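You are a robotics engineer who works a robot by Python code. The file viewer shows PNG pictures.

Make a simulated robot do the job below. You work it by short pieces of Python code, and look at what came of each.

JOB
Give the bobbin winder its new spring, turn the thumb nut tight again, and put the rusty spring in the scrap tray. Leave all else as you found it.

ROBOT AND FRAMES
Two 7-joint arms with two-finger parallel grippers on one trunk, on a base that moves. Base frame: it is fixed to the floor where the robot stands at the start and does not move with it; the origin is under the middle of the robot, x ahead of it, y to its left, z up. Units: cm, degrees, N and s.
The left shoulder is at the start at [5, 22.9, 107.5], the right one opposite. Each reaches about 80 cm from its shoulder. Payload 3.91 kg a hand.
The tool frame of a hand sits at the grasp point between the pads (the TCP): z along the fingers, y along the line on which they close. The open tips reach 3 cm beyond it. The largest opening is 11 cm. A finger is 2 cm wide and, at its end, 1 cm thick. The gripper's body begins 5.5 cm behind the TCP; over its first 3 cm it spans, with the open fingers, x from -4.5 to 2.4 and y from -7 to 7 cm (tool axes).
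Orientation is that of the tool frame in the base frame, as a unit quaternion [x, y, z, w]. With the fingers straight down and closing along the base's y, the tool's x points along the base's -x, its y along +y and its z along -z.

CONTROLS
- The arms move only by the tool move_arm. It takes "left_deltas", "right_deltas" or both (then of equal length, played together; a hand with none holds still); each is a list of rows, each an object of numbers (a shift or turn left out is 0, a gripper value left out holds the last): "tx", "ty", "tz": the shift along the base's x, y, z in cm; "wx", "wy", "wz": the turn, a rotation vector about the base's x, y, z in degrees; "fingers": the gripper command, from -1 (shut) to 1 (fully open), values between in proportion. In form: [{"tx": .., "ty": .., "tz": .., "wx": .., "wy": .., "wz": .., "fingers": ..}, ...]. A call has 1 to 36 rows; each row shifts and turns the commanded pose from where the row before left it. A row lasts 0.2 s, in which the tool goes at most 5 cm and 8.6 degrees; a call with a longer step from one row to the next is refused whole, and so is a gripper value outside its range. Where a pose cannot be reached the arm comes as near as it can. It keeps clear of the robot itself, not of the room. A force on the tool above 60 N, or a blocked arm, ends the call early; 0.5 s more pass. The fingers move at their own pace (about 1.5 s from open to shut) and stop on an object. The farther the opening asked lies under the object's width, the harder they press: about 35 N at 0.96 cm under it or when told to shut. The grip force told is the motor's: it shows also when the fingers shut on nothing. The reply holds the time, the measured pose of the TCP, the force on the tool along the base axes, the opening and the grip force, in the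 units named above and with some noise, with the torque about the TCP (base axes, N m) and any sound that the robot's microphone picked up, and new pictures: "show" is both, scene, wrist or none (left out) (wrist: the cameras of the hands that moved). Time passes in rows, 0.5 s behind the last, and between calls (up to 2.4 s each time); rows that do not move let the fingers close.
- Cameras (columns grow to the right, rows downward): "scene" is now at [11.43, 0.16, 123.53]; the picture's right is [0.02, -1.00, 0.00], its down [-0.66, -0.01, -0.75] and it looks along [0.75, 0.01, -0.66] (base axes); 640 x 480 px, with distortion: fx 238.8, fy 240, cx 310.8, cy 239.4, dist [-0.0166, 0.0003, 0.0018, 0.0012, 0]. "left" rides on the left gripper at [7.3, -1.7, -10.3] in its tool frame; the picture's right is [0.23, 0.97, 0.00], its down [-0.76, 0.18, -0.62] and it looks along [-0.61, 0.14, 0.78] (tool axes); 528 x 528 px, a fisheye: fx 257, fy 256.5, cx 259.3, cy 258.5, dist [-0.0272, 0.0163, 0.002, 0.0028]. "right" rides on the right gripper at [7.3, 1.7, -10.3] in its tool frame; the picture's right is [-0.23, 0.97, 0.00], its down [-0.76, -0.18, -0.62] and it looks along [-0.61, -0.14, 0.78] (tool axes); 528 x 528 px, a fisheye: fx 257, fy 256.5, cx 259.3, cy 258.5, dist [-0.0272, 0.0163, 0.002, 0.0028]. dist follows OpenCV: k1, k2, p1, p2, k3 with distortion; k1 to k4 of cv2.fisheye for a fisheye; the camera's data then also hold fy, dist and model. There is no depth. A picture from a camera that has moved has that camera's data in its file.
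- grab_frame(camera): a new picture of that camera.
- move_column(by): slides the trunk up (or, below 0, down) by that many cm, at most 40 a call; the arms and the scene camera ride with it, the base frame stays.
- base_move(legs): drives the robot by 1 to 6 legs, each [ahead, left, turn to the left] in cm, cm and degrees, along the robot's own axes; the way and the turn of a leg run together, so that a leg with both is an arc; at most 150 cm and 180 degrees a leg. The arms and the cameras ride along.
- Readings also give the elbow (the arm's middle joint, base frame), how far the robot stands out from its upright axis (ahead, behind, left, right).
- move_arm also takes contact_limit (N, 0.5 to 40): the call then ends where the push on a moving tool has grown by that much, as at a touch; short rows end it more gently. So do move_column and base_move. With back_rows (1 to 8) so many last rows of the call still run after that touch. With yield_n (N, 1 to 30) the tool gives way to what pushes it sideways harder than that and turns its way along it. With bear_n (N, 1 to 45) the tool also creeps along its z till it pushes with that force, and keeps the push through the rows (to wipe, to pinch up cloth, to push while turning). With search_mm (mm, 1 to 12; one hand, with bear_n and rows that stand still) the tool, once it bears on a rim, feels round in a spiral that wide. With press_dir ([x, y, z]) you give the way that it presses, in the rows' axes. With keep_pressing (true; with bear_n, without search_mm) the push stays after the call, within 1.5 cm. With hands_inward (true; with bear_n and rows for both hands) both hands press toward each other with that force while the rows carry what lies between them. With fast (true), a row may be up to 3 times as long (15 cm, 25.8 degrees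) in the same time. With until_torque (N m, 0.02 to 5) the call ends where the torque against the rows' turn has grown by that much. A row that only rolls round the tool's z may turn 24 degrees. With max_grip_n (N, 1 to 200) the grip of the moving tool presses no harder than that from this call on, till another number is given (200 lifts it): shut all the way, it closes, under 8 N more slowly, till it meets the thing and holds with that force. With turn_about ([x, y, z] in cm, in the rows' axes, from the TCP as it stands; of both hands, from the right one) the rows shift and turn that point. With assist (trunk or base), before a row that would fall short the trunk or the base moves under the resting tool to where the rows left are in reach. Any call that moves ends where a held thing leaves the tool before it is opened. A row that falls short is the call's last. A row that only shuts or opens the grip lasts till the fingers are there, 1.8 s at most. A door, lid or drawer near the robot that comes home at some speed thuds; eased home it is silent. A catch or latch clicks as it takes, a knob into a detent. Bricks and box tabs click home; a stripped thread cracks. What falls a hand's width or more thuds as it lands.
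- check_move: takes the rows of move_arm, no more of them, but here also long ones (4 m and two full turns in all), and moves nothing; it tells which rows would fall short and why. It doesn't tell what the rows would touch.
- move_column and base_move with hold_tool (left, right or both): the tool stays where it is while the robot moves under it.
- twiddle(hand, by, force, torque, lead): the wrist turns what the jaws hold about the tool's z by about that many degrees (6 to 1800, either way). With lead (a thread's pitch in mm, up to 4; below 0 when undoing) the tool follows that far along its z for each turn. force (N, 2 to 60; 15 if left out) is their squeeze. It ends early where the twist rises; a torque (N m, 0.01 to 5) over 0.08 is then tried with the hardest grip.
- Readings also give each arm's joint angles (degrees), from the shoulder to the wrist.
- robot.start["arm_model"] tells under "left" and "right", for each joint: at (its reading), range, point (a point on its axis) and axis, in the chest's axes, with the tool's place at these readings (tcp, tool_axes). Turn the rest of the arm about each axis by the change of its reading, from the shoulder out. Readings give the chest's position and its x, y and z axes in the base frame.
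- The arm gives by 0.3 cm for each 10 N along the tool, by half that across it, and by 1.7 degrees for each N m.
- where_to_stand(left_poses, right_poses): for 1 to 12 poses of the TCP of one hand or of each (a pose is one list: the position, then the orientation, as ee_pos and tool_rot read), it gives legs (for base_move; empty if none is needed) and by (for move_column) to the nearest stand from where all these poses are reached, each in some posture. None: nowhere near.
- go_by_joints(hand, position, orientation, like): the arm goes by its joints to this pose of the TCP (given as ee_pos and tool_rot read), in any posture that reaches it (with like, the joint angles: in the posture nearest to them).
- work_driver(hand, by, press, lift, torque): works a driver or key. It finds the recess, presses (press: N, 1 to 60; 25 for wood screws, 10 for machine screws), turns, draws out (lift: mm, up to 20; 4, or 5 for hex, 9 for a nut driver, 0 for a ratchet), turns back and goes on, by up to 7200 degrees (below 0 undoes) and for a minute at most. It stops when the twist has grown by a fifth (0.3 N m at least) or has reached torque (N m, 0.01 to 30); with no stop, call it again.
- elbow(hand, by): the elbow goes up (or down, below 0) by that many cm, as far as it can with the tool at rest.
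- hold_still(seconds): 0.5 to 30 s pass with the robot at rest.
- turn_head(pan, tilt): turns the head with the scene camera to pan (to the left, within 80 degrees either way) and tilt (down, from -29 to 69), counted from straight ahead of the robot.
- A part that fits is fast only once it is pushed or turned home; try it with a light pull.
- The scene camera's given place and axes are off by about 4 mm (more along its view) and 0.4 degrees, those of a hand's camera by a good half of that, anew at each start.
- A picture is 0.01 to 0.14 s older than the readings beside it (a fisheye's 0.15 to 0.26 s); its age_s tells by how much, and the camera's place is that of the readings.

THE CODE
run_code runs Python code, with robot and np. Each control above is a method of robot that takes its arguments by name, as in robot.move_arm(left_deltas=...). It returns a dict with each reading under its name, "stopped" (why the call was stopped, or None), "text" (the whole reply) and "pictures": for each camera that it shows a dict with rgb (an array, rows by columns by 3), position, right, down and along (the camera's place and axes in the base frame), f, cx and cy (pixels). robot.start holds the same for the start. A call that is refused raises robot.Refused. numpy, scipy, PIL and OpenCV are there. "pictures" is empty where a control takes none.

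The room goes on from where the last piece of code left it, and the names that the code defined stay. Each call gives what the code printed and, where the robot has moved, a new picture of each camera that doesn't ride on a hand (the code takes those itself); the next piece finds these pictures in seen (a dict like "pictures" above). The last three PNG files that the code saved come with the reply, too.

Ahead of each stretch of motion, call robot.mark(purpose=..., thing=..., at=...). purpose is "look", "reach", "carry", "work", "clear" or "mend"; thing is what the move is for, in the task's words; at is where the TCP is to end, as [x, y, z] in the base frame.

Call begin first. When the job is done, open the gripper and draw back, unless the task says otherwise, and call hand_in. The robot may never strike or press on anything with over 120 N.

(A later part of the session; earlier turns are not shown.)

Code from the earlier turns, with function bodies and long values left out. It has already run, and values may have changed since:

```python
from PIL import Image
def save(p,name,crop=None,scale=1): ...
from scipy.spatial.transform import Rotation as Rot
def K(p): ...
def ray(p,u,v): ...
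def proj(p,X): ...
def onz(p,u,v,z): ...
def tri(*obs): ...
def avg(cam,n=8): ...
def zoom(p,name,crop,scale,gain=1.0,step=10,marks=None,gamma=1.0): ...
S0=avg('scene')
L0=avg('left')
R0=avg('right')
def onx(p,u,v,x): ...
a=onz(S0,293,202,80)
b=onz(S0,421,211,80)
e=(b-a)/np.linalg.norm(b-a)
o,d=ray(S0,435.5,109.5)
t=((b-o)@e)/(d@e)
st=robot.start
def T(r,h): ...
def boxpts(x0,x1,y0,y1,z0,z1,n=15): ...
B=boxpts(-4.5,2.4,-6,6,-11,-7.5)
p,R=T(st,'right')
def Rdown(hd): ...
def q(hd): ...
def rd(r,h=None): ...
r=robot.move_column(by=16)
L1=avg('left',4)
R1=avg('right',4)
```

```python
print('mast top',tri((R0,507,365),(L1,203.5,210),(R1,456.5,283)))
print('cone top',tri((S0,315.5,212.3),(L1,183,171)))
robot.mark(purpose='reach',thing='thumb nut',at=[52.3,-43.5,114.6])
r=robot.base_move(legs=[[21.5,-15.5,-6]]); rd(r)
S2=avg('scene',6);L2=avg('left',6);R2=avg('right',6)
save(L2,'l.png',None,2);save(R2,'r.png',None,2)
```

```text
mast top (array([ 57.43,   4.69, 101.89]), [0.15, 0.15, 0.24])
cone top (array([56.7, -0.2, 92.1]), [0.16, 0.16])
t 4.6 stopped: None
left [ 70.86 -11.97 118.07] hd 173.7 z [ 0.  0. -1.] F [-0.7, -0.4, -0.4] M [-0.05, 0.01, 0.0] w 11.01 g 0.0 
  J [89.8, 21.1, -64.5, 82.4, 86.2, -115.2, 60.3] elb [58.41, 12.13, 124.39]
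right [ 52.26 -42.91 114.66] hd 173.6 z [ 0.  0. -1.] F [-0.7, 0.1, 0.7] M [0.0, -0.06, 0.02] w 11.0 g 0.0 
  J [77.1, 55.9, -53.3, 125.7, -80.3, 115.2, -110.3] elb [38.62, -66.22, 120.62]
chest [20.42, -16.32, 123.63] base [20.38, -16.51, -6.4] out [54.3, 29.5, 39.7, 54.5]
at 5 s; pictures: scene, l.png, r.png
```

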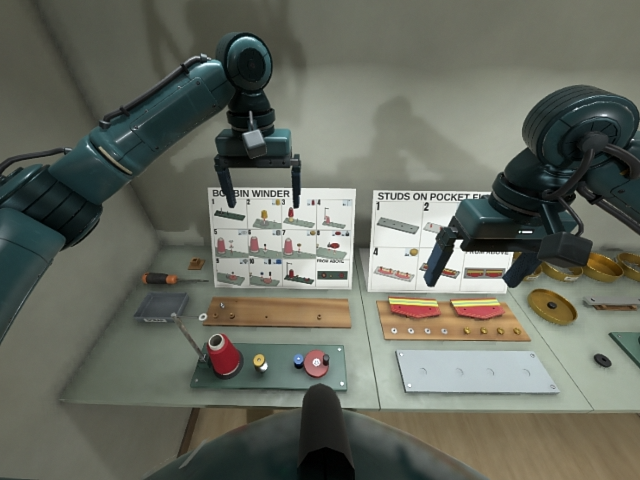

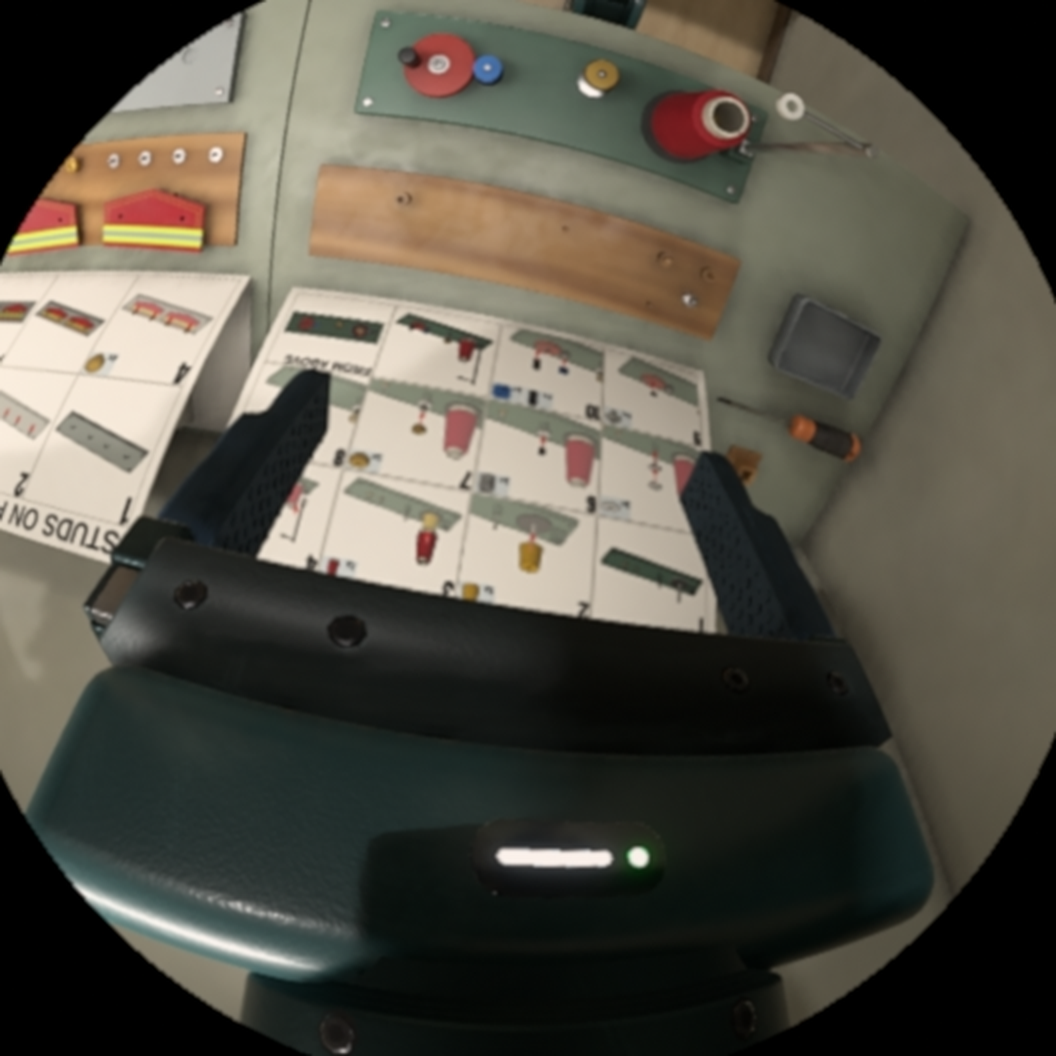

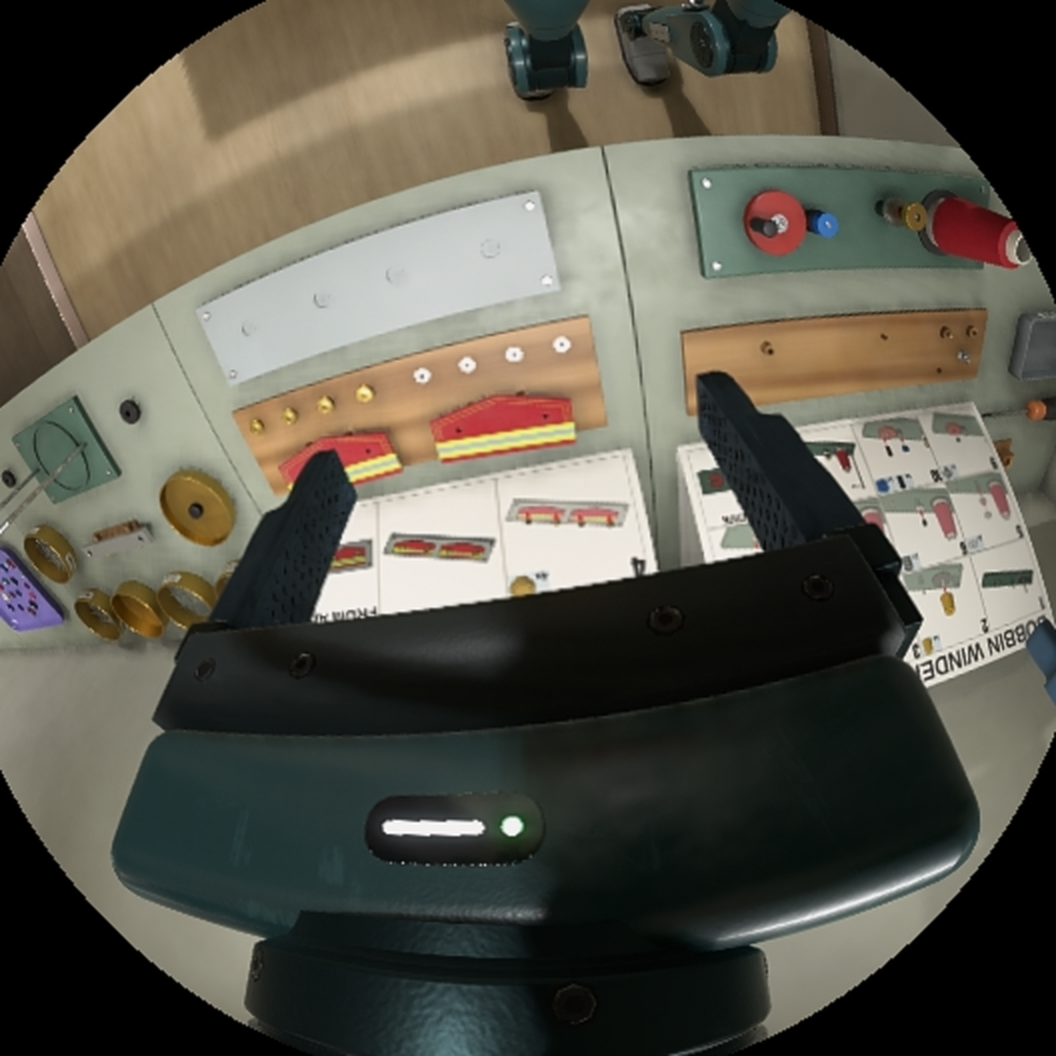

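```python
def tile(p,X,half=14,scale=12,gamma=0.8,marks=None):
    u,v=proj(p,X); u0=int(round(u))-half; v0=int(round(v))-half
    u0=max(u0,0);v0=max(v0,0)
    zoom(p,'_t.jpg',(u0,v0,u0+2*half,v0+2*half),scale,step=5 if scale>=8 else 10,gamma=gamma,marks=proj(p,X if marks is None else marks))
    return np.array(Image.open('_t.jpg').resize((2*half*scale,)*2))
def tiles(ps,X,name,cols=3,**k):
    ts=[tile(p,X,**k) for p in ps]
    while len(ts)%cols: ts.append(ts[0]*0)
    Image.fromarray(np.vstack([np.hstack(ts[i:i+cols]) for i in range(0,len(ts),cols)])).save(name)
nut,res=tri((L0,99.7,175.8),(L1,149,142),(L2,300.5,37),(R2,457,107.5));print(nut,res)
ns,res=tri((L0,193.7,277),(L1,208.5,226.5),(L2,344,149.5),(R2,481.5,178));print(ns,res)
tiles([L0,L1,L2,R2,S0,S2],nut,'a.png')
tiles([L0,L1,L2,R2,S0,S2],ns,'b.png')
print('eye',tri((R0,480.5,371),(L2,395,52.5)),'cone',tri((L1,183,171),(L2,363,58),(R2,510,124)))
```

```text
[54.2  -8.24 86.86] [0.06, 0.1, 0.25, 0.19]
[72.35  3.92 81.68] [0.03, 0.11, 0.21, 0.15]
eye (array([ 56.24,  -0.26, 101.61]), [0.28, 0.28]) cone (array([56.39, -0.24, 92.58]), [0.16, 0.33, 0.26])
at 5 s; pictures: a.png, b.png
```

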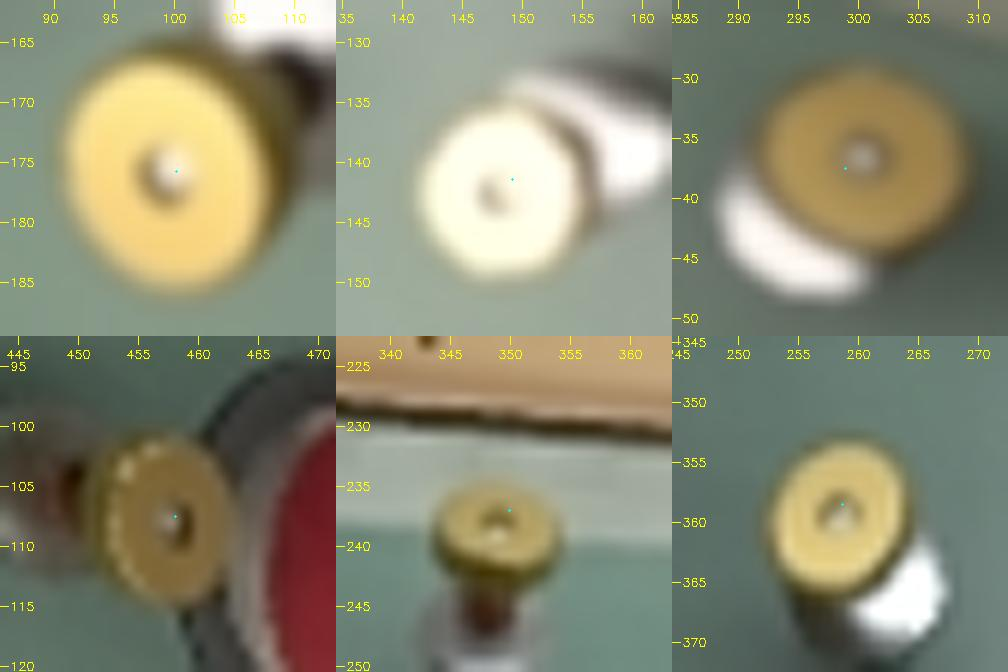

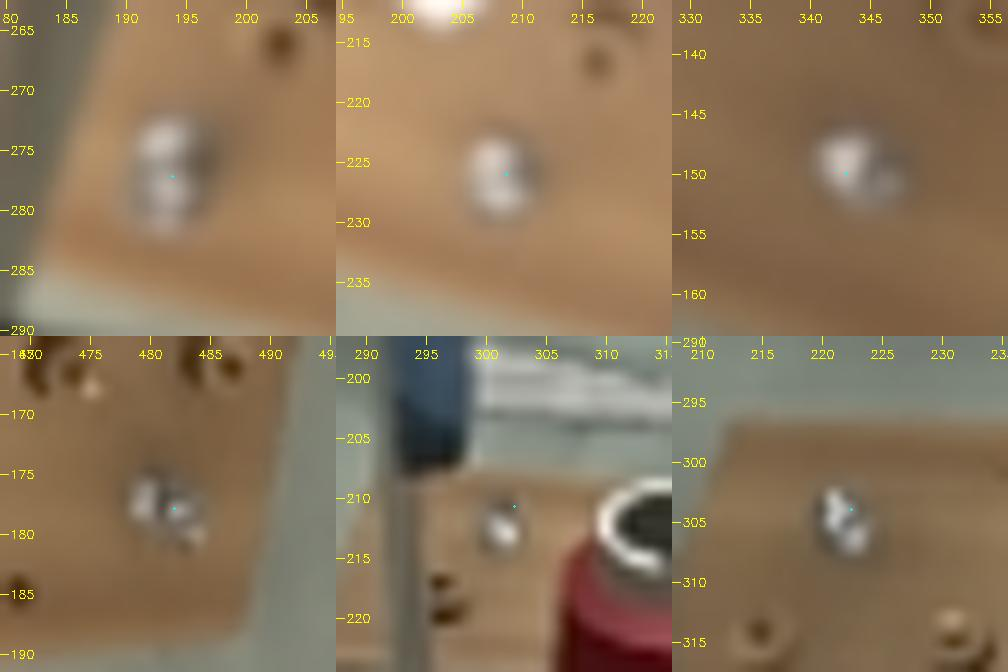

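```python
from scipy.interpolate import PchipInterpolator
def fw(w): return float(np.clip(w/11*2-1,-1,1))
LAST=r
def path(h,wps,R1=None,n=None,w=None,speed=3.2,wfrom=0,rs=(0,1),start=None):
    p0,R0_=T(LAST,h) if start is None else start
    P=np.vstack([p0]+[np.array(x,float) for x in wps])
    s=np.r_[0,np.cumsum(np.maximum(np.linalg.norm(np.diff(P,axis=0),axis=1),1e-4))]
    f=PchipInterpolator(s/s[-1],P)
    rv=np.zeros(3) if R1 is None else np.degrees(Rot.from_matrix(R1@R0_.T).as_rotvec())
    if n is None: n=int(max(3,np.ceil(s[-1]/speed*1.2),np.ceil(np.linalg.norm(rv)/5/(rs[1]-rs[0]))))
    t=np.linspace(0,1,n+1); u=0.25*t+0.75*(3*t**2-2*t**3)
    X=f(u); ur=np.clip((u-rs[0])/(rs[1]-rs[0]),0,1); rows=[]
    for i in range(n):
        d=X[i+1]-X[i]; a=rv*(ur[i+1]-ur[i])
        row=dict(tx=float(d[0]),ty=float(d[1]),tz=float(d[2]),wx=float(a[0]),wy=float(a[1]),wz=float(a[2]))
        if w is not None and i>=wfrom: row['fingers']=fw(w)
        rows.append(row)
    return rows
def go(h,rows,**k):
    global LAST
    LAST=robot.move_arm(**{h+'_deltas':rows},**k); rd(LAST,h); return LAST
rows=path('right',[[53.8,-19,98],[54.2,-8.25,93.0]],Rdown(165),w=4.4)
c=robot.check_move(right_deltas=rows);print(len(rows),c['text'])
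```

```text
16 every row is in reach
at 5 s; pictures: scene
```

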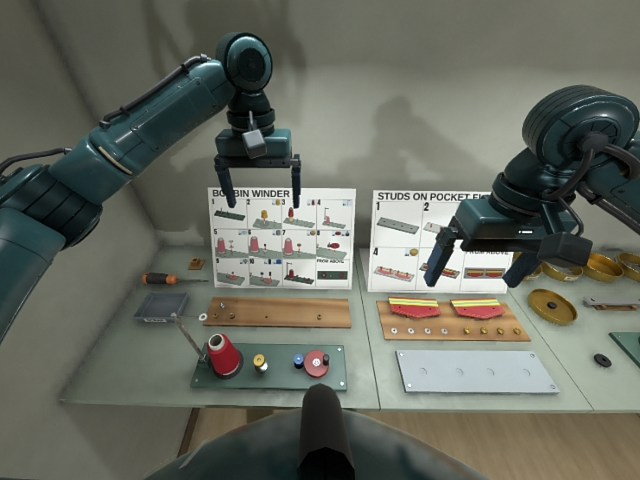

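```python
robot.mark(purpose='reach',thing='thumb nut',at=[54.2,-8.25,88.9])
rows=path('right',[[53.8,-19,98],[54.2,-9.2,92.5]],Rdown(165),w=4.4)
go('right',rows)
R3=avg('right',8); L3=avg('left',4)
save(R3,'r.png',None,2); save(L3,'l.png',(150,0,480,200),3)
tiles([R3],nut,'a.png',cols=1,half=55,scale=9)
```

```text
t 8.2 stopped: None
right [54.34 -9.3  92.65] hd 164.8 z [-0.001 -0.004 -1.   ] F [0.5, 0.5, 0.4] M [-0.02, -0.05, 0.03] w 4.39 g 0.1 
  J [70.6, -3.3, -93.7, 91.3, -109.4, 88.3, -75.7] elb [52.21, -39.34, 113.32]
chest [20.35, -16.42, 123.65] base [20.43, -16.56, -6.4] out [54.4, 29.5, 39.6, 29.5]
{"right joints allow a turn about the tool's z of": [270.0, -100.0]}
at 8 s; pictures: scene, r.png, l.png, a.png
```

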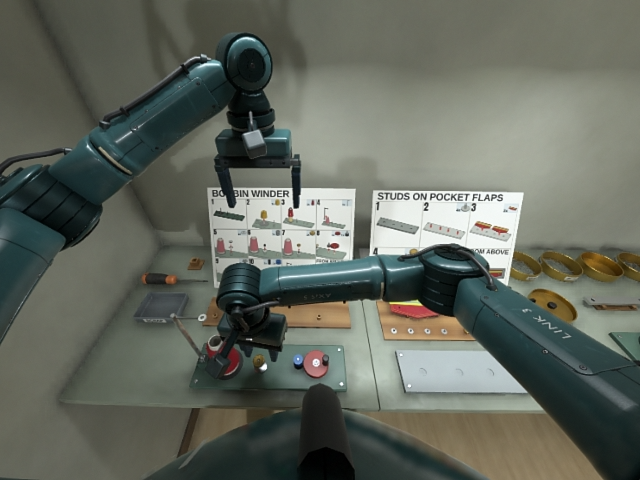

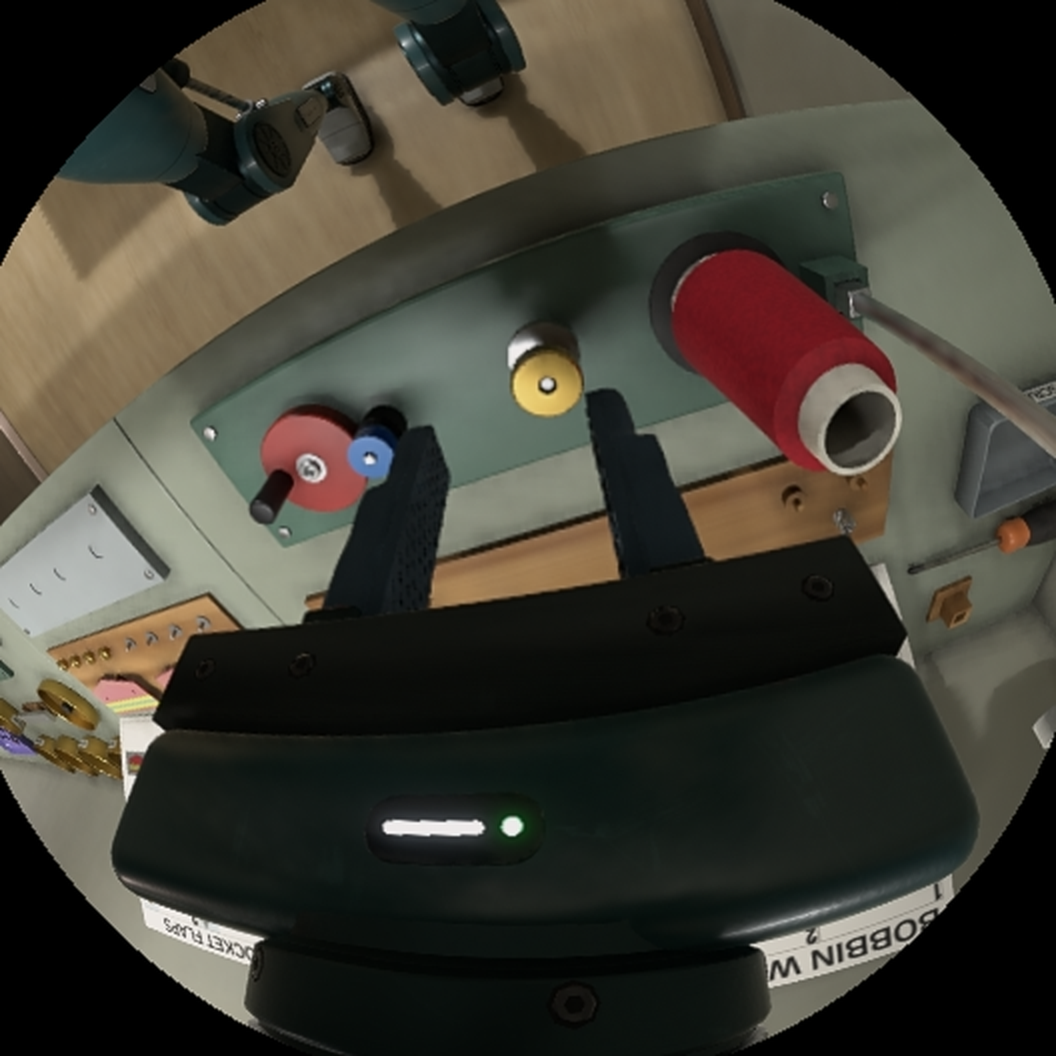

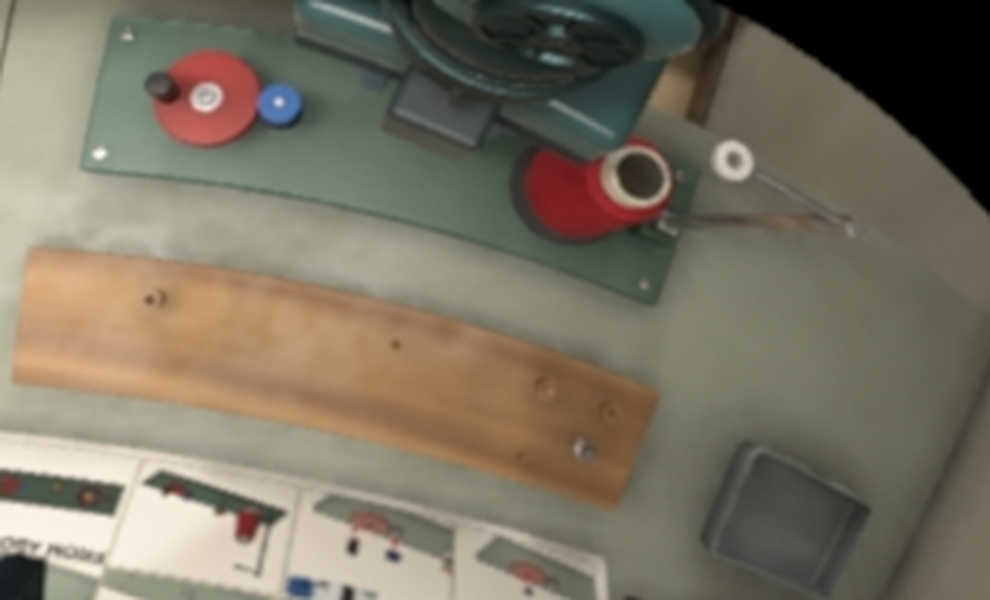

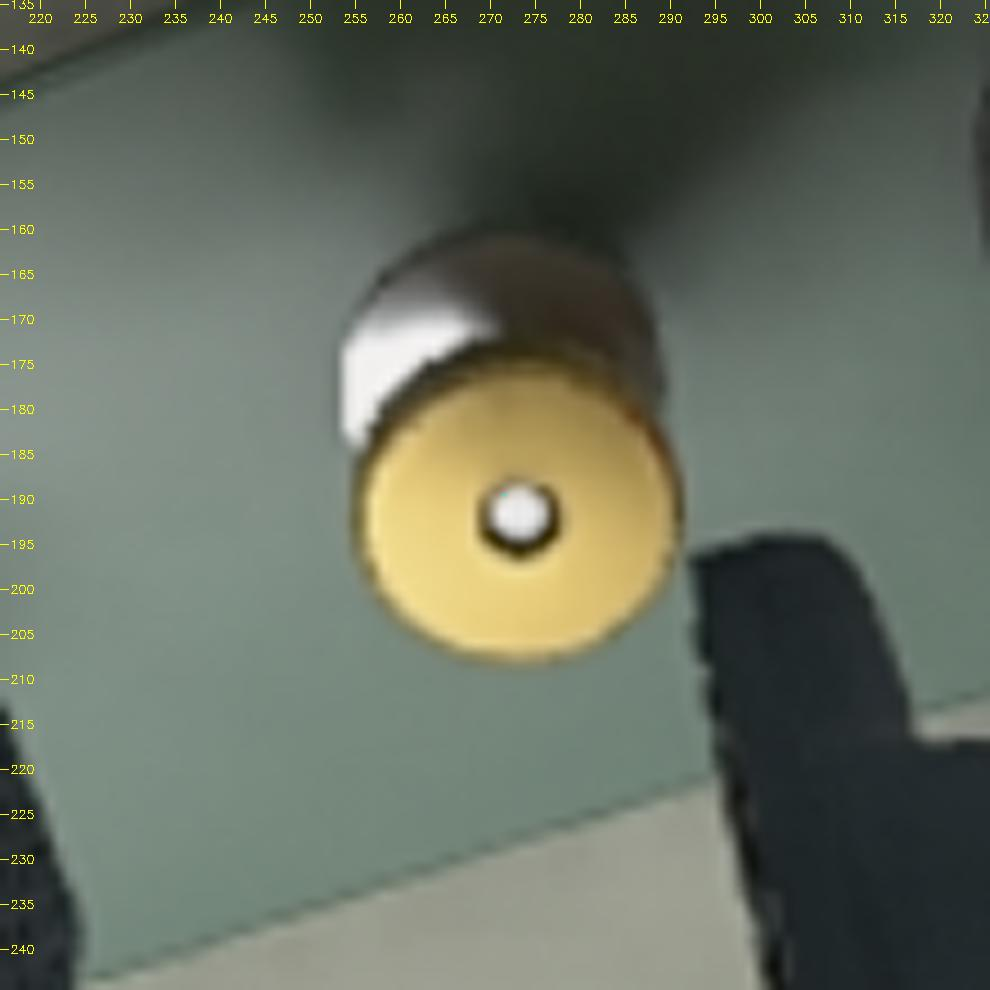

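```python
print(tri((L0,99.3,175.8),(L1,148.3,142.5),(L2,300.4,36.5),(R2,457.7,108),(R3,273.2,191.8)))
print(tri((R2,457.7,108),(R3,273.2,191.8)), tri((L0,99.3,175.8),(L1,148.3,142.5),(L2,300.4,36.5)), tri((S0,349,238),(S2,258.4,359.3)))
print(onz(R3,273.2,191.8,86.86))
p,R=T(LAST,'right'); P3=(p,R)
def tips(w): return np.array([[x,s*(w/2+t),z] for s in(-1,1) for x in(-1,1) for t in(0,1) for z in (3,)]+[[x,s*w/2,z] for s in(-1,1) for x in(-1,1) for z in (2,1,0,-1,-2)])
zoom(R3,'a.png',(160,180,360,320),6,gamma=0.45,marks=proj(R3,p+tips(4.39)@R.T))
p,R=T(st,'right')
zoom(R0,'b.png',(90,170,440,330),4,gamma=0.45,step=20,marks=proj(R0,p+tips(11)@R.T))
print((R3['position']-P3[0])@P3[1],(R0['position']-p)@R)
```

```text
(array([54.22, -8.24, 87.05]), [0.08, 0.14, 0.25, 0.2, 0.12])
(array([54.37, -8.24, 86.78]), [0.06, 0.06]) (array([54.12, -8.13, 87.34]), [0.12, 0.15, 0.04]) (array([54.21, -8.09, 86.52]), [0.04, 0.04])
[54.40665387 -8.21562402 86.86      ]
[  7.27425945   1.7774327  -10.21097363] [  7.42336516   1.67515663 -10.23      ]
at 8 s; pictures: a.png, b.png
```

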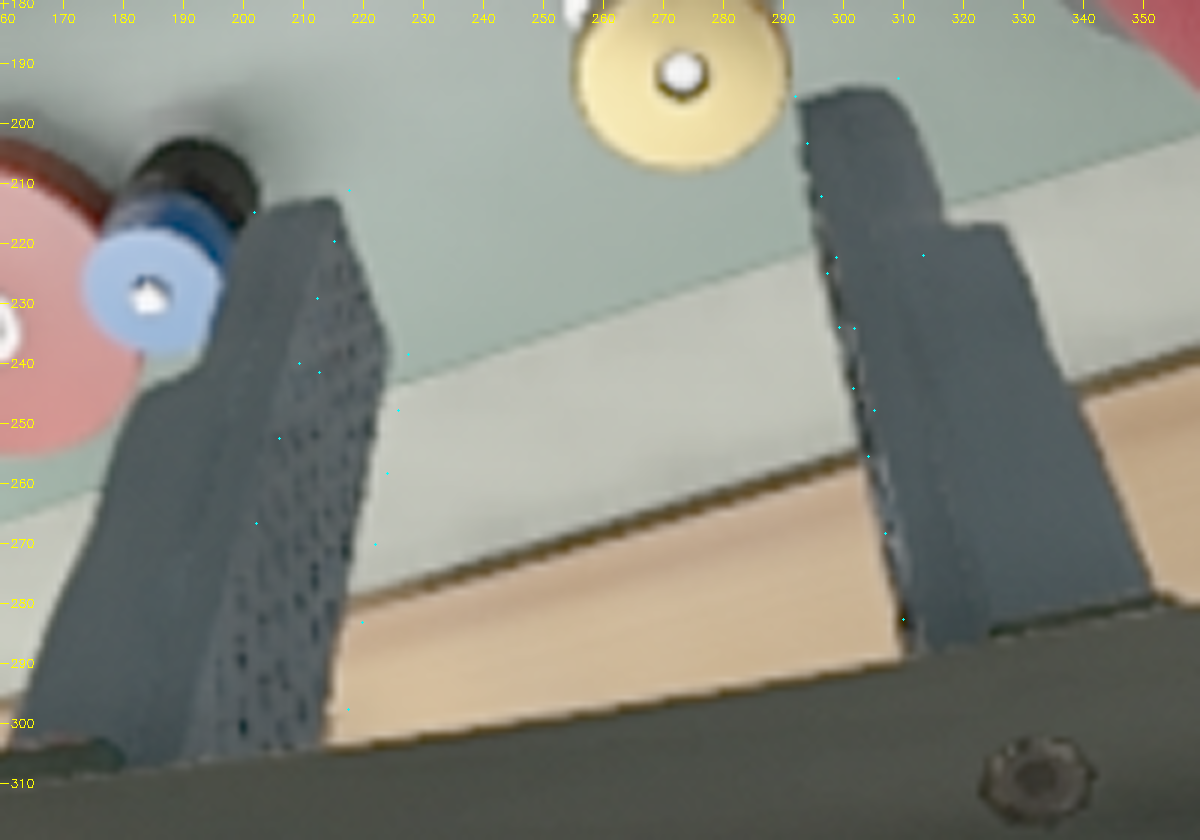

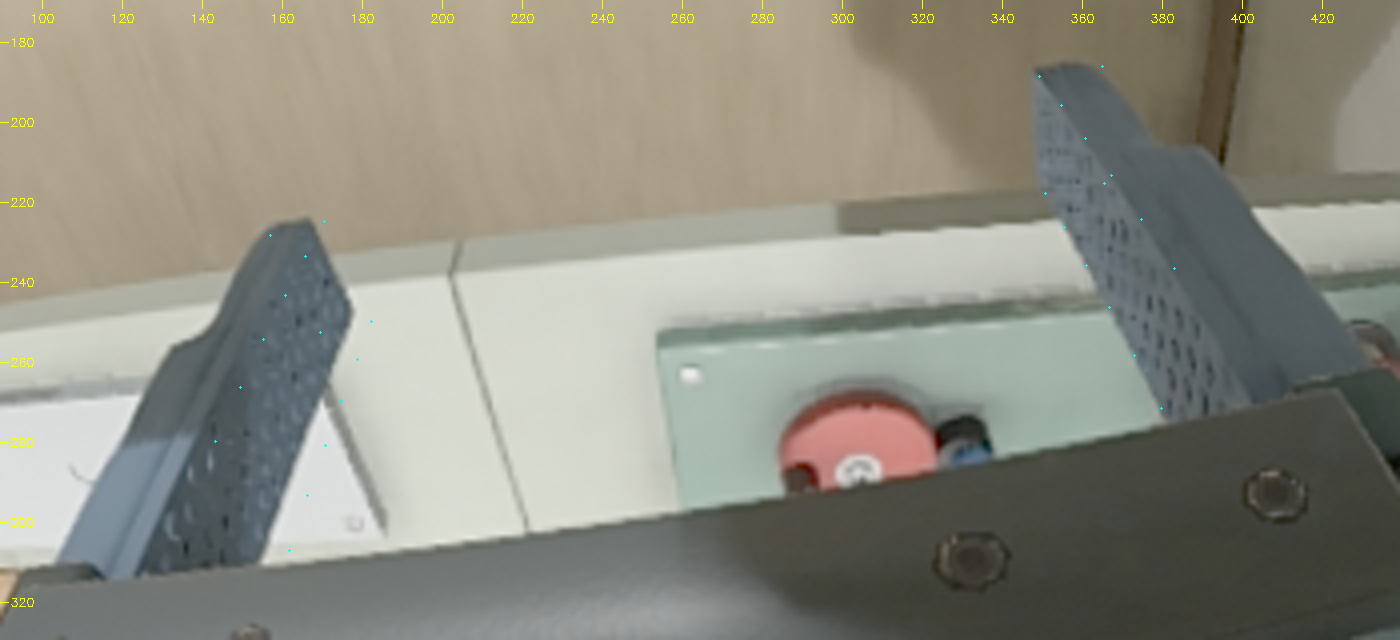

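```python
for i in range(4):
    g=robot.grab_frame(camera='right');pp=g['pictures']['right'];print(pp['position'],pp['right'],pp['down'],pp['along'])
print(g['text'],g['taken'])
for pp in (R0,R1,R2,R3,L0,L1,L2,L3): print(pp['position'],pp['right'],pp['down'],pp['along'])
print(LAST['text'])
```

```text
[ 47.79  -5.64 102.85] [ 0.4736  0.8807 -0.0045] [ 0.6884 -0.367   0.6256] [ 0.5494 -0.2994 -0.7801]
[ 47.79  -5.64 102.85] [ 0.4736  0.8807 -0.0045] [ 0.6884 -0.367   0.6256] [ 0.5494 -0.2994 -0.7801]
[ 47.79  -5.64 102.85] [ 0.4736  0.8807 -0.0045] [ 0.6884 -0.367   0.6256] [ 0.5494 -0.2994 -0.7801]
[ 47.79  -5.64 102.85] [ 0.4736  0.8807 -0.0045] [ 0.6884 -0.367   0.6256] [ 0.5494 -0.2994 -0.7801]
taken 
[ 27.36 -21.33 108.97] [2.266e-01 9.740e-01 2.000e-04] [ 0.761  -0.1772  0.624 ] [ 0.6078 -0.1412 -0.7814]
[ 27.54 -21.31 124.82] [ 2.274e-01  9.738e-01 -6.000e-04] [ 0.7622 -0.1776  0.6225] [ 0.6061 -0.142  -0.7826]
[ 45.22 -40.57 124.95] [ 0.3331  0.9429 -0.0011] [ 0.7376 -0.2598  0.6233] [ 0.5875 -0.2084 -0.782 ]
[ 47.79  -5.64 102.85] [ 0.4736  0.8807 -0.0045] [ 0.6884 -0.367   0.6256] [ 0.5494 -0.2994 -0.7801]
[ 42.4    8.06 112.09] [-2.275e-01  9.737e-01 -8.000e-04] [0.7611 0.1783 0.6237] [ 0.6075  0.1413 -0.7816]
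[ 42.56   7.99 128.13] [-0.2282  0.9736  0.0014] [0.7619 0.1777 0.6228] [ 0.6062  0.1431 -0.7823]
[ 63.32 -13.03 128.18] [-0.1186  0.993   0.001 ] [0.7764 0.0921 0.6234] [ 0.6189  0.0746 -0.7819]
[ 63.48 -13.24 128.11] [-1.199e-01  9.928e-01 -2.000e-04] [0.775  0.0937 0.6249] [ 0.6204  0.0748 -0.7807]
t: 8.2
left_ee_pos: [70.86, -12.23, 118.16]
left_tool_rot: [0.055, 0.998, 0.0, 0.0]
left_contact_force: [-0.3, -0.2, -0.4]
left_torque: [0.02, 0.01, -0.05]
left_gripper_width: 11.01
left_finger_force: 0.0
left_joint angles: [89.8, 21.2, -64.5, 82.4, 86.2, -115.2, 60.3]
left_elbow: [58.41, 12.13, 124.39]
right_ee_pos: [54.34, -9.3, 92.65]
right_tool_rot: [0.132, 0.991, -0.002, 0.0]
right_contact_force: [0.5, 0.5, 0.4]
right_torque: [-0.02, -0.05, 0.03]
right_gripper_width: 4.39
right_finger_force: 0.1
right_joint angles: [70.6, -3.3, -93.7, 91.3, -109.4, 88.3, -75.7]
right_elbow: [52.21, -39.34, 113.32]
right joints allow a turn about the tool's z of: [270.0, -100.0]
trunk travel left (down, up): [-45.6, 4.7]
robot x, y, heading: [20.43, -16.56, -6.4]
stands out: [54.4, 29.5, 39.6, 29.5]
chest position: [20.35, -16.42, 123.65]
chest axes: [[0.9939, -0.1104, 0.0], [0.1104, 0.9939, 0.0001], [0.0, -0.0001, 1.0]]
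head pan, tilt: [1.1, 41.3]
at 8 s; pictures: none, as the robot has not moved
```

```python
CAMOFF={'left':np.array([7.3,-1.7,-10.27]),'right':np.array([7.3,1.7,-10.27])}
def camaxes(h):
    s=1 if h=='left' else -1
    A=np.array([[s*0.227,0.974,0],[-0.7615,s*0.1775,-0.6233],[-0.607,s*0.1415,0.782]]); U,_,V=np.linalg.svd(A); return U@V
EST={'right':[np.array([54.31,-9.24,92.57]),Rdown(164.9),0.05**2],'left':[np.array([70.85,-12.18,117.99]),Rdown(173.65),0.05**2]}
def upd(h,p,var=0.09**2):
    e=EST[h];k=e[2]/(e[2]+var);e[0]=e[0]+k*(np.array(p)-e[0]);e[2]*=(1-k)
def path2(h,wps,*a,**k): return path(h,wps,*a,start=(EST[h][0].copy(),EST[h][1].copy()),**k)
def adv(h,rows,r):
    e=EST[h]
    if r['stopped']:
        e[0],e[1]=T(r,h);e[2]=0.09**2;return
    L=0
    for row in rows:
        d=np.array([row.get(a,0) for a in('tx','ty','tz')]);e[0]=e[0]+d;L+=np.linalg.norm(d)
        e[1]=Rot.from_rotvec(np.radians([row.get(a,0) for a in('wx','wy','wz')])).as_matrix()@e[1]
    e[2]+=min(0.01+0.003*L,0.06)**2; upd(h,r[h+'_ee_pos'])
def go(h,rows,**k):
    global LAST
    LAST=robot.move_arm(**{h+'_deltas':rows},**k); adv(h,rows,LAST); rd(LAST,h); print('est',EST[h][0].round(2)); return LAST
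def shot(h,n=8,fix=True):
    p=avg(h,n); e=EST[h]
    p['tcp_raw']=p['position']-e[1]@CAMOFF[h]
    if fix:
        upd(h,p['tcp_raw']); p['position']=e[0]+e[1]@CAMOFF[h]
        A=camaxes(h)@e[1].T; p['right'],p['down'],p['along']=A
    p['tcp']=e[0].copy();p['R']=e[1].copy(); print(h,'cam tcp',p['tcp_raw'].round(2),'est',e[0].round(2)); return p
robot.mark(purpose='reach',thing='thumb nut',at=[54.32,-8.17,88.9])
go('right',path2('right',[[54.32,-8.3,90.8],[54.32,-8.17,88.9]],n=5,w=3.6))
R4=shot('right'); S4=avg('scene'); L4=avg('left',4)
zoom(R4,'a.png',(200,165,320,275),9,gamma=0.7,marks=proj(R4,[R4['tcp']+[0,0,-z] for z in(1.5,2,2.5)]))
zoom(S4,'b.png',(170,280,300,400),8,gamma=0.7)
```

```text
t 9.8 stopped: None
right [54.24 -8.35 88.84] hd 164.9 z [ 0.001  0.004 -1.   ] F [-0.2, 0.3, -0.8] M [0.0, 0.0, 0.02] w 3.6 g 0.0 
  J [67.3, -5.2, -97.0, 86.6, -112.4, 84.0, -76.9] elb [51.21, -38.19, 111.56]
chest [20.35, -16.41, 123.65] base [20.43, -16.56, -6.4] out [54.4, 29.5, 39.6, 29.5]
{"right joints allow a turn about the tool's z of": [260.0, -100.0]}
est [54.3  -8.22 88.88]
right cam tcp [54.37 -8.26 88.89] est [54.31 -8.23 88.89]
at 10 s; pictures: scene, a.png, b.png
```

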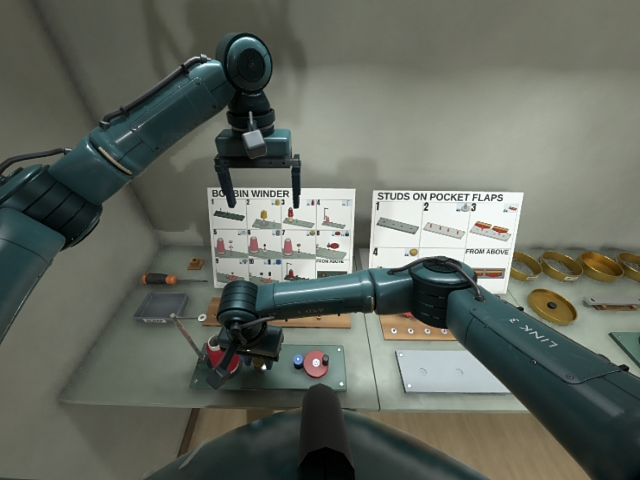

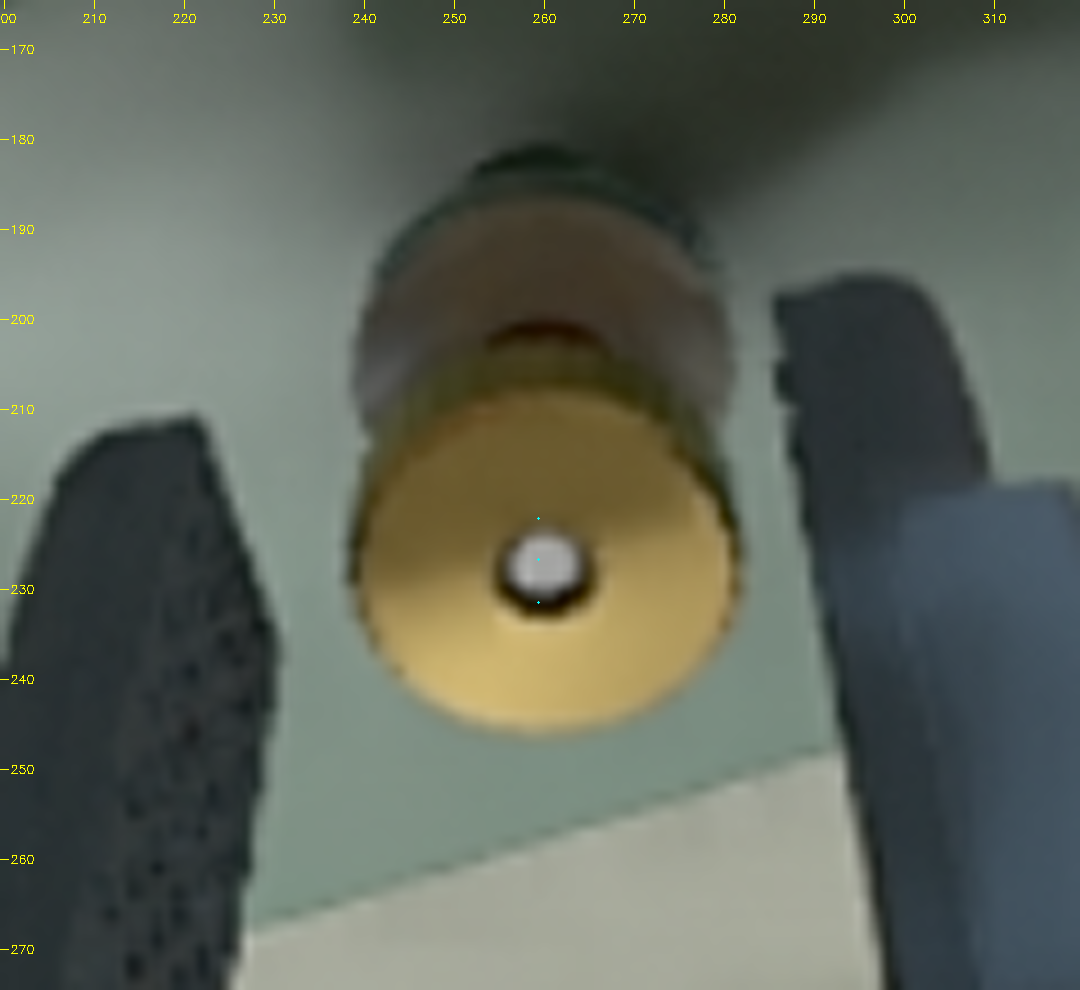

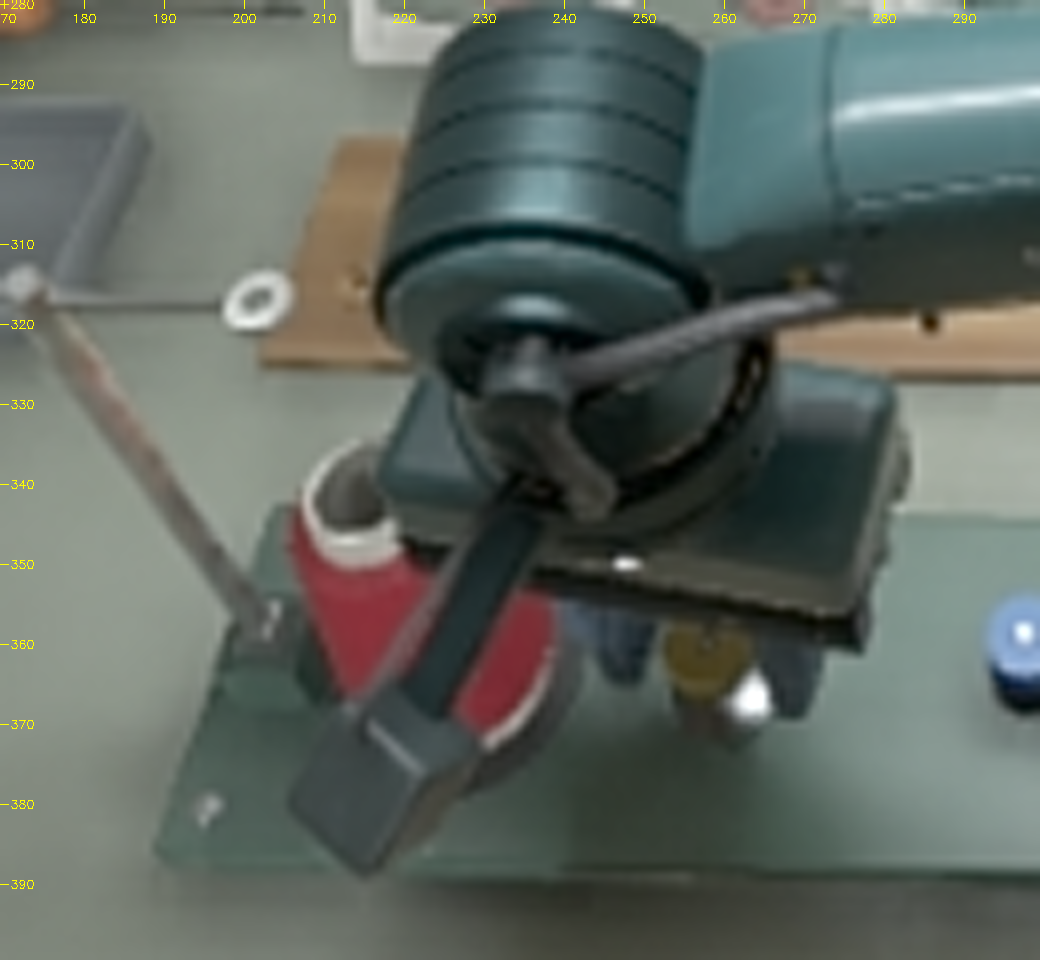

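```python
robot.mark(purpose='reach',thing='thumb nut',at=[54.36,-8.12,88.9])
go('right',[dict(tx=0.05,ty=0.11,fingers=-1),dict(fingers=-1),{},{},{}],max_grip_n=20)
R5=shot('right')
zoom(R5,'a.png',(200,165,320,275),9,gamma=0.7,marks=proj(R5,[R5['tcp']+[0,0,-z] for z in(1.5,2,2.5)]))
```

```text
t 11.0 stopped: None
right [54.23 -8.21 88.71] hd 164.9 z [ 0.002  0.002 -1.   ] F [0.6, 1.4, 0.7] M [-0.07, 0.0, 0.0] w 2.41 g 20.7 
  J [67.3, -5.6, -97.0, 86.2, -112.3, 84.2, -76.9] elb [51.55, -37.93, 111.69]
chest [20.36, -16.39, 123.65] base [20.43, -16.56, -6.4] out [54.4, 29.5, 39.6, 29.5]
{'left_mean force': [-0.16, 0.18, -0.23], 'right_mean force': [0.48, 1.14, -0.12], "right joints allow a turn about the tool's z of": [260.0, -100.0]}
est [54.34 -8.13 88.85]
right cam tcp [54.42 -8.11 88.94] est [54.35 -8.13 88.87]
at 11 s; pictures: scene, a.png
```

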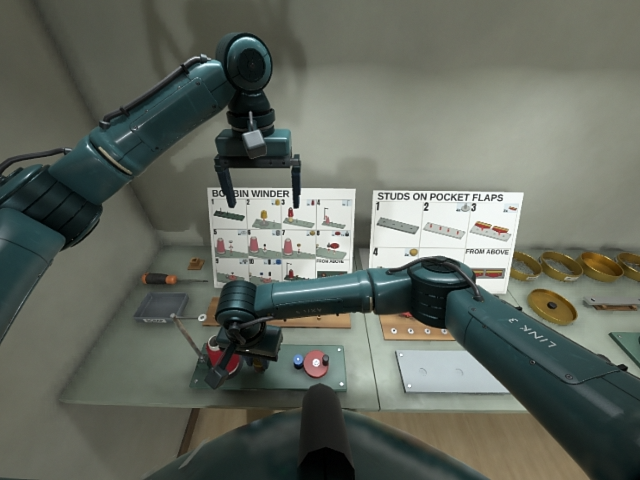

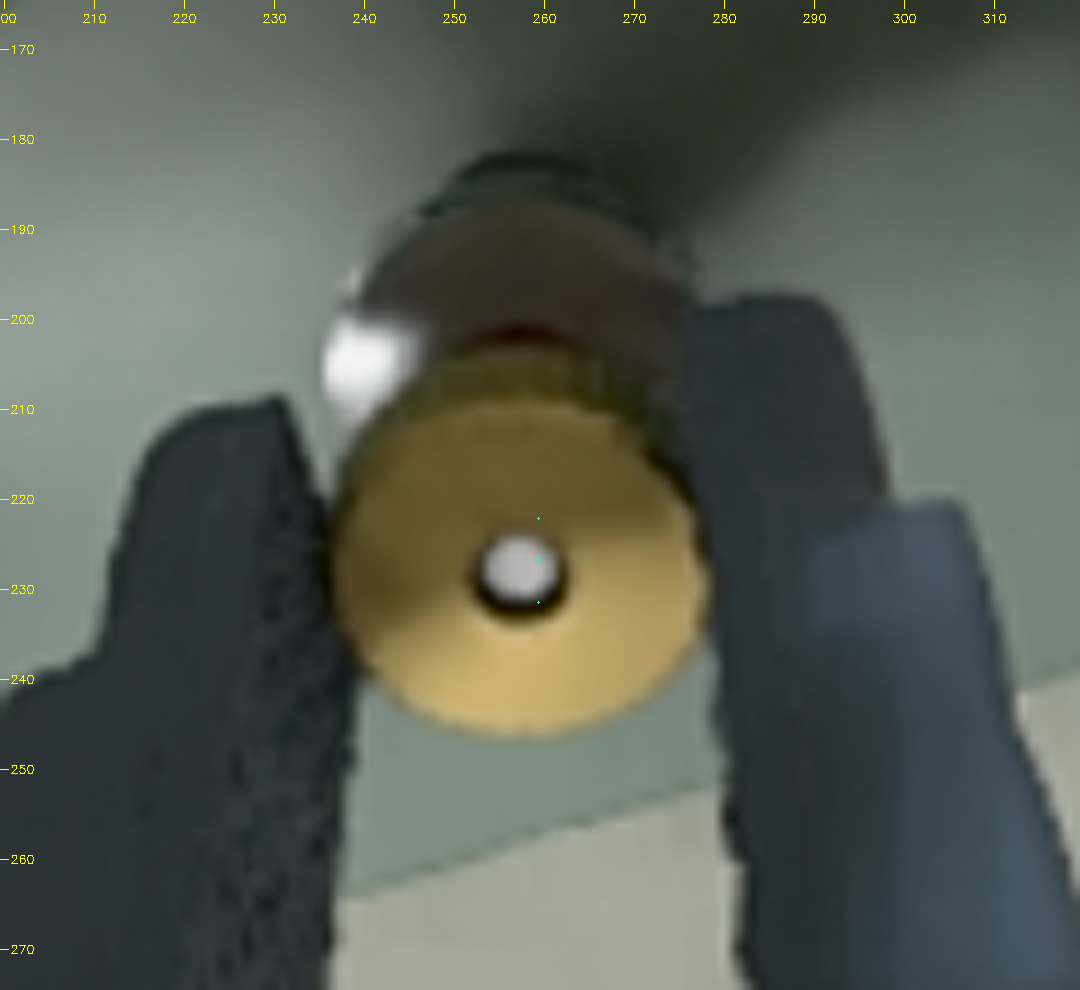

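```python
NUT0=EST['right'][0].copy()
robot.mark(purpose='work',thing='thumb nut',at=[54.35,-8.12,88.9])
LAST=robot.twiddle(hand='right',by=-80,force=20,torque=0.5,lead=-0.8); print(LAST['text']); rd(LAST,'right')
R6=avg('right')
zoom(R6,'a.png',(200,165,320,275),9,gamma=0.7,marks=[[257.3,228.2]])
```

```text
t: 14.8
left_ee_pos: [70.86, -12.22, 118.17]
left_tool_rot: [0.055, 0.998, 0.0, 0.0]
left_contact_force: [0.1, 0.2, -0.4]
left_mean force: [0.06, -0.15, 0.35]
left_torque: [-0.01, 0.0, -0.01]
left_gripper_width: 11.01
left_finger_force: 0.1
left_joint angles: [89.9, 21.1, -64.4, 82.3, 86.3, -115.3, 60.3]
left_elbow: [58.41, 12.13, 124.39]
right_ee_pos: [54.47, -8.24, 88.84]
right_tool_rot: [-0.539, 0.842, 0.0, 0.0]
right_contact_force: [0.0, -0.4, 0.1]
right_mean force: [0.09, -0.26, 0.01]
right_torque: [0.01, -0.01, 0.0]
right_gripper_width: 3.77
right_finger_force: 0.2
right_joint angles: [77.5, -7.5, -106.8, 86.4, -101.8, 74.6, -154.2]
right_elbow: [53.21, -37.18, 116.28]
trunk travel left (down, up): [-45.6, 4.7]
robot x, y, heading: [20.43, -16.56, -6.4]
stands out: [54.4, 29.5, 39.6, 29.5]
chest position: [20.39, -16.39, 123.43]
chest axes: [[0.9939, -0.1104, 0.0], [0.1104, 0.9939, 0.0001], [0.0, -0.0001, 1.0]]
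head pan, tilt: [1.1, 41.3]
fingers rolled: -80.0
strokes: 2
t 14.8 stopped: None
right [54.47 -8.24 88.84] hd 245.3 z [ 0.  0. -1.] F [0.0, -0.4, 0.1] M [0.01, -0.01, 0.0] w 3.77 g 0.2 
  J [77.5, -7.5, -106.8, 86.4, -101.8, 74.6, -154.2] elb [53.21, -37.18, 116.28]
chest [20.39, -16.39, 123.43] base [20.43, -16.56, -6.4] out [54.4, 29.5, 39.6, 29.5]
{'left_mean force': [0.06, -0.15, 0.35], 'right_mean force': [0.09, -0.26, 0.01], 'fingers rolled': -80.0, 'strokes': 2}
at 15 s; pictures: scene, a.png
```

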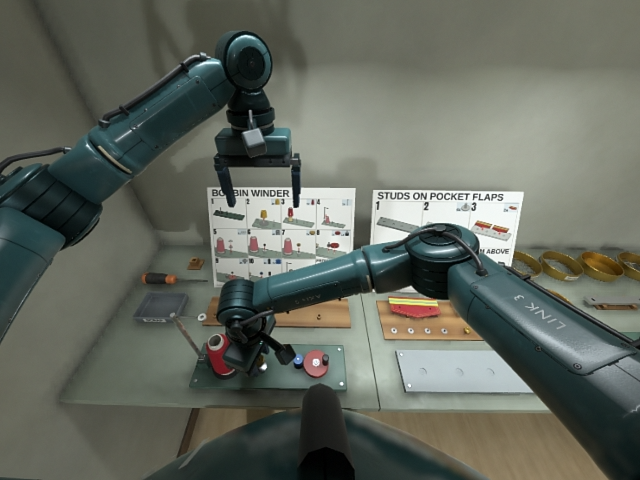

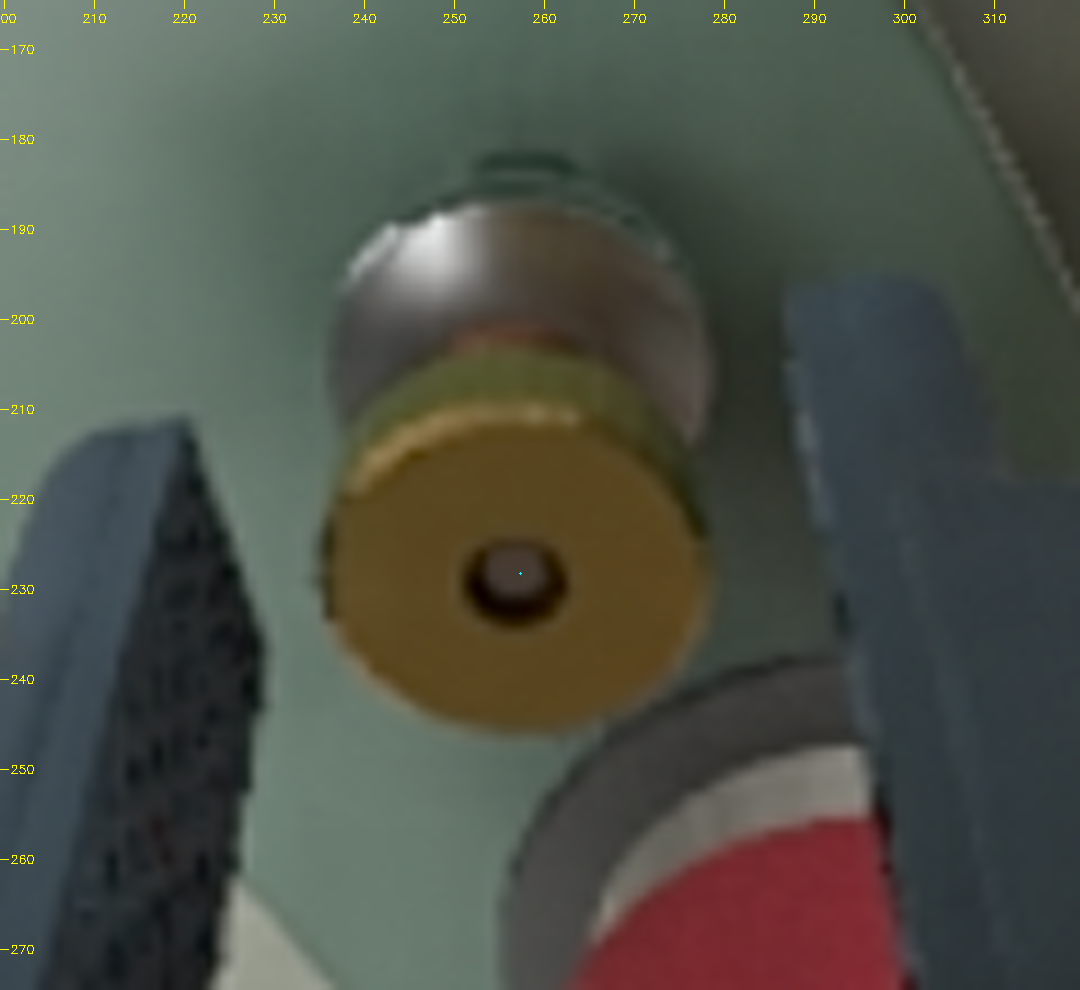

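```python
EST['right'][1]=Rdown(245.0); EST['right'][0]=NUT0+[0,0,0.02]
def roll(a,n=5): return [dict(wz=a/n) for i in range(n)]
def unstroke(dz,first=False):
    return ([] if first else [dict(fingers=fw(3.2))])+roll(-112)+[dict(fingers=-1),dict(tz=dz)]+roll(112)
robot.mark(purpose='work',thing='thumb nut',at=[54.35,-8.12,89.0])
go('right',unstroke(0.05,True)+unstroke(0.05),max_grip_n=20)
R7=shot('right')
zoom(R7,'a.png',(200,165,320,275),9,gamma=0.6,marks=[[257.3,228.2]])
```

```text
t 22.5 stopped: None
right [54.4  -8.25 88.89] hd 244.7 z [ 0.001  0.003 -1.   ] F [2.1, 2.6, -0.3] M [0.16, 0.02, -0.01] w 2.34 g 20.3 
  J [77.4, -7.5, -106.7, 86.3, -102.0, 74.4, -153.8] elb [53.21, -37.18, 116.28]
chest [20.39, -16.41, 123.55] base [20.43, -16.56, -6.4] out [54.4, 29.5, 39.6, 29.5]
{"right joints allow a turn about the tool's z of": [350.0, -20.0]}
est [54.36 -8.15 88.97]
right cam tcp [54.53 -8.25 88.89] est [54.38 -8.16 88.96]
at 23 s; pictures: scene, a.png
```

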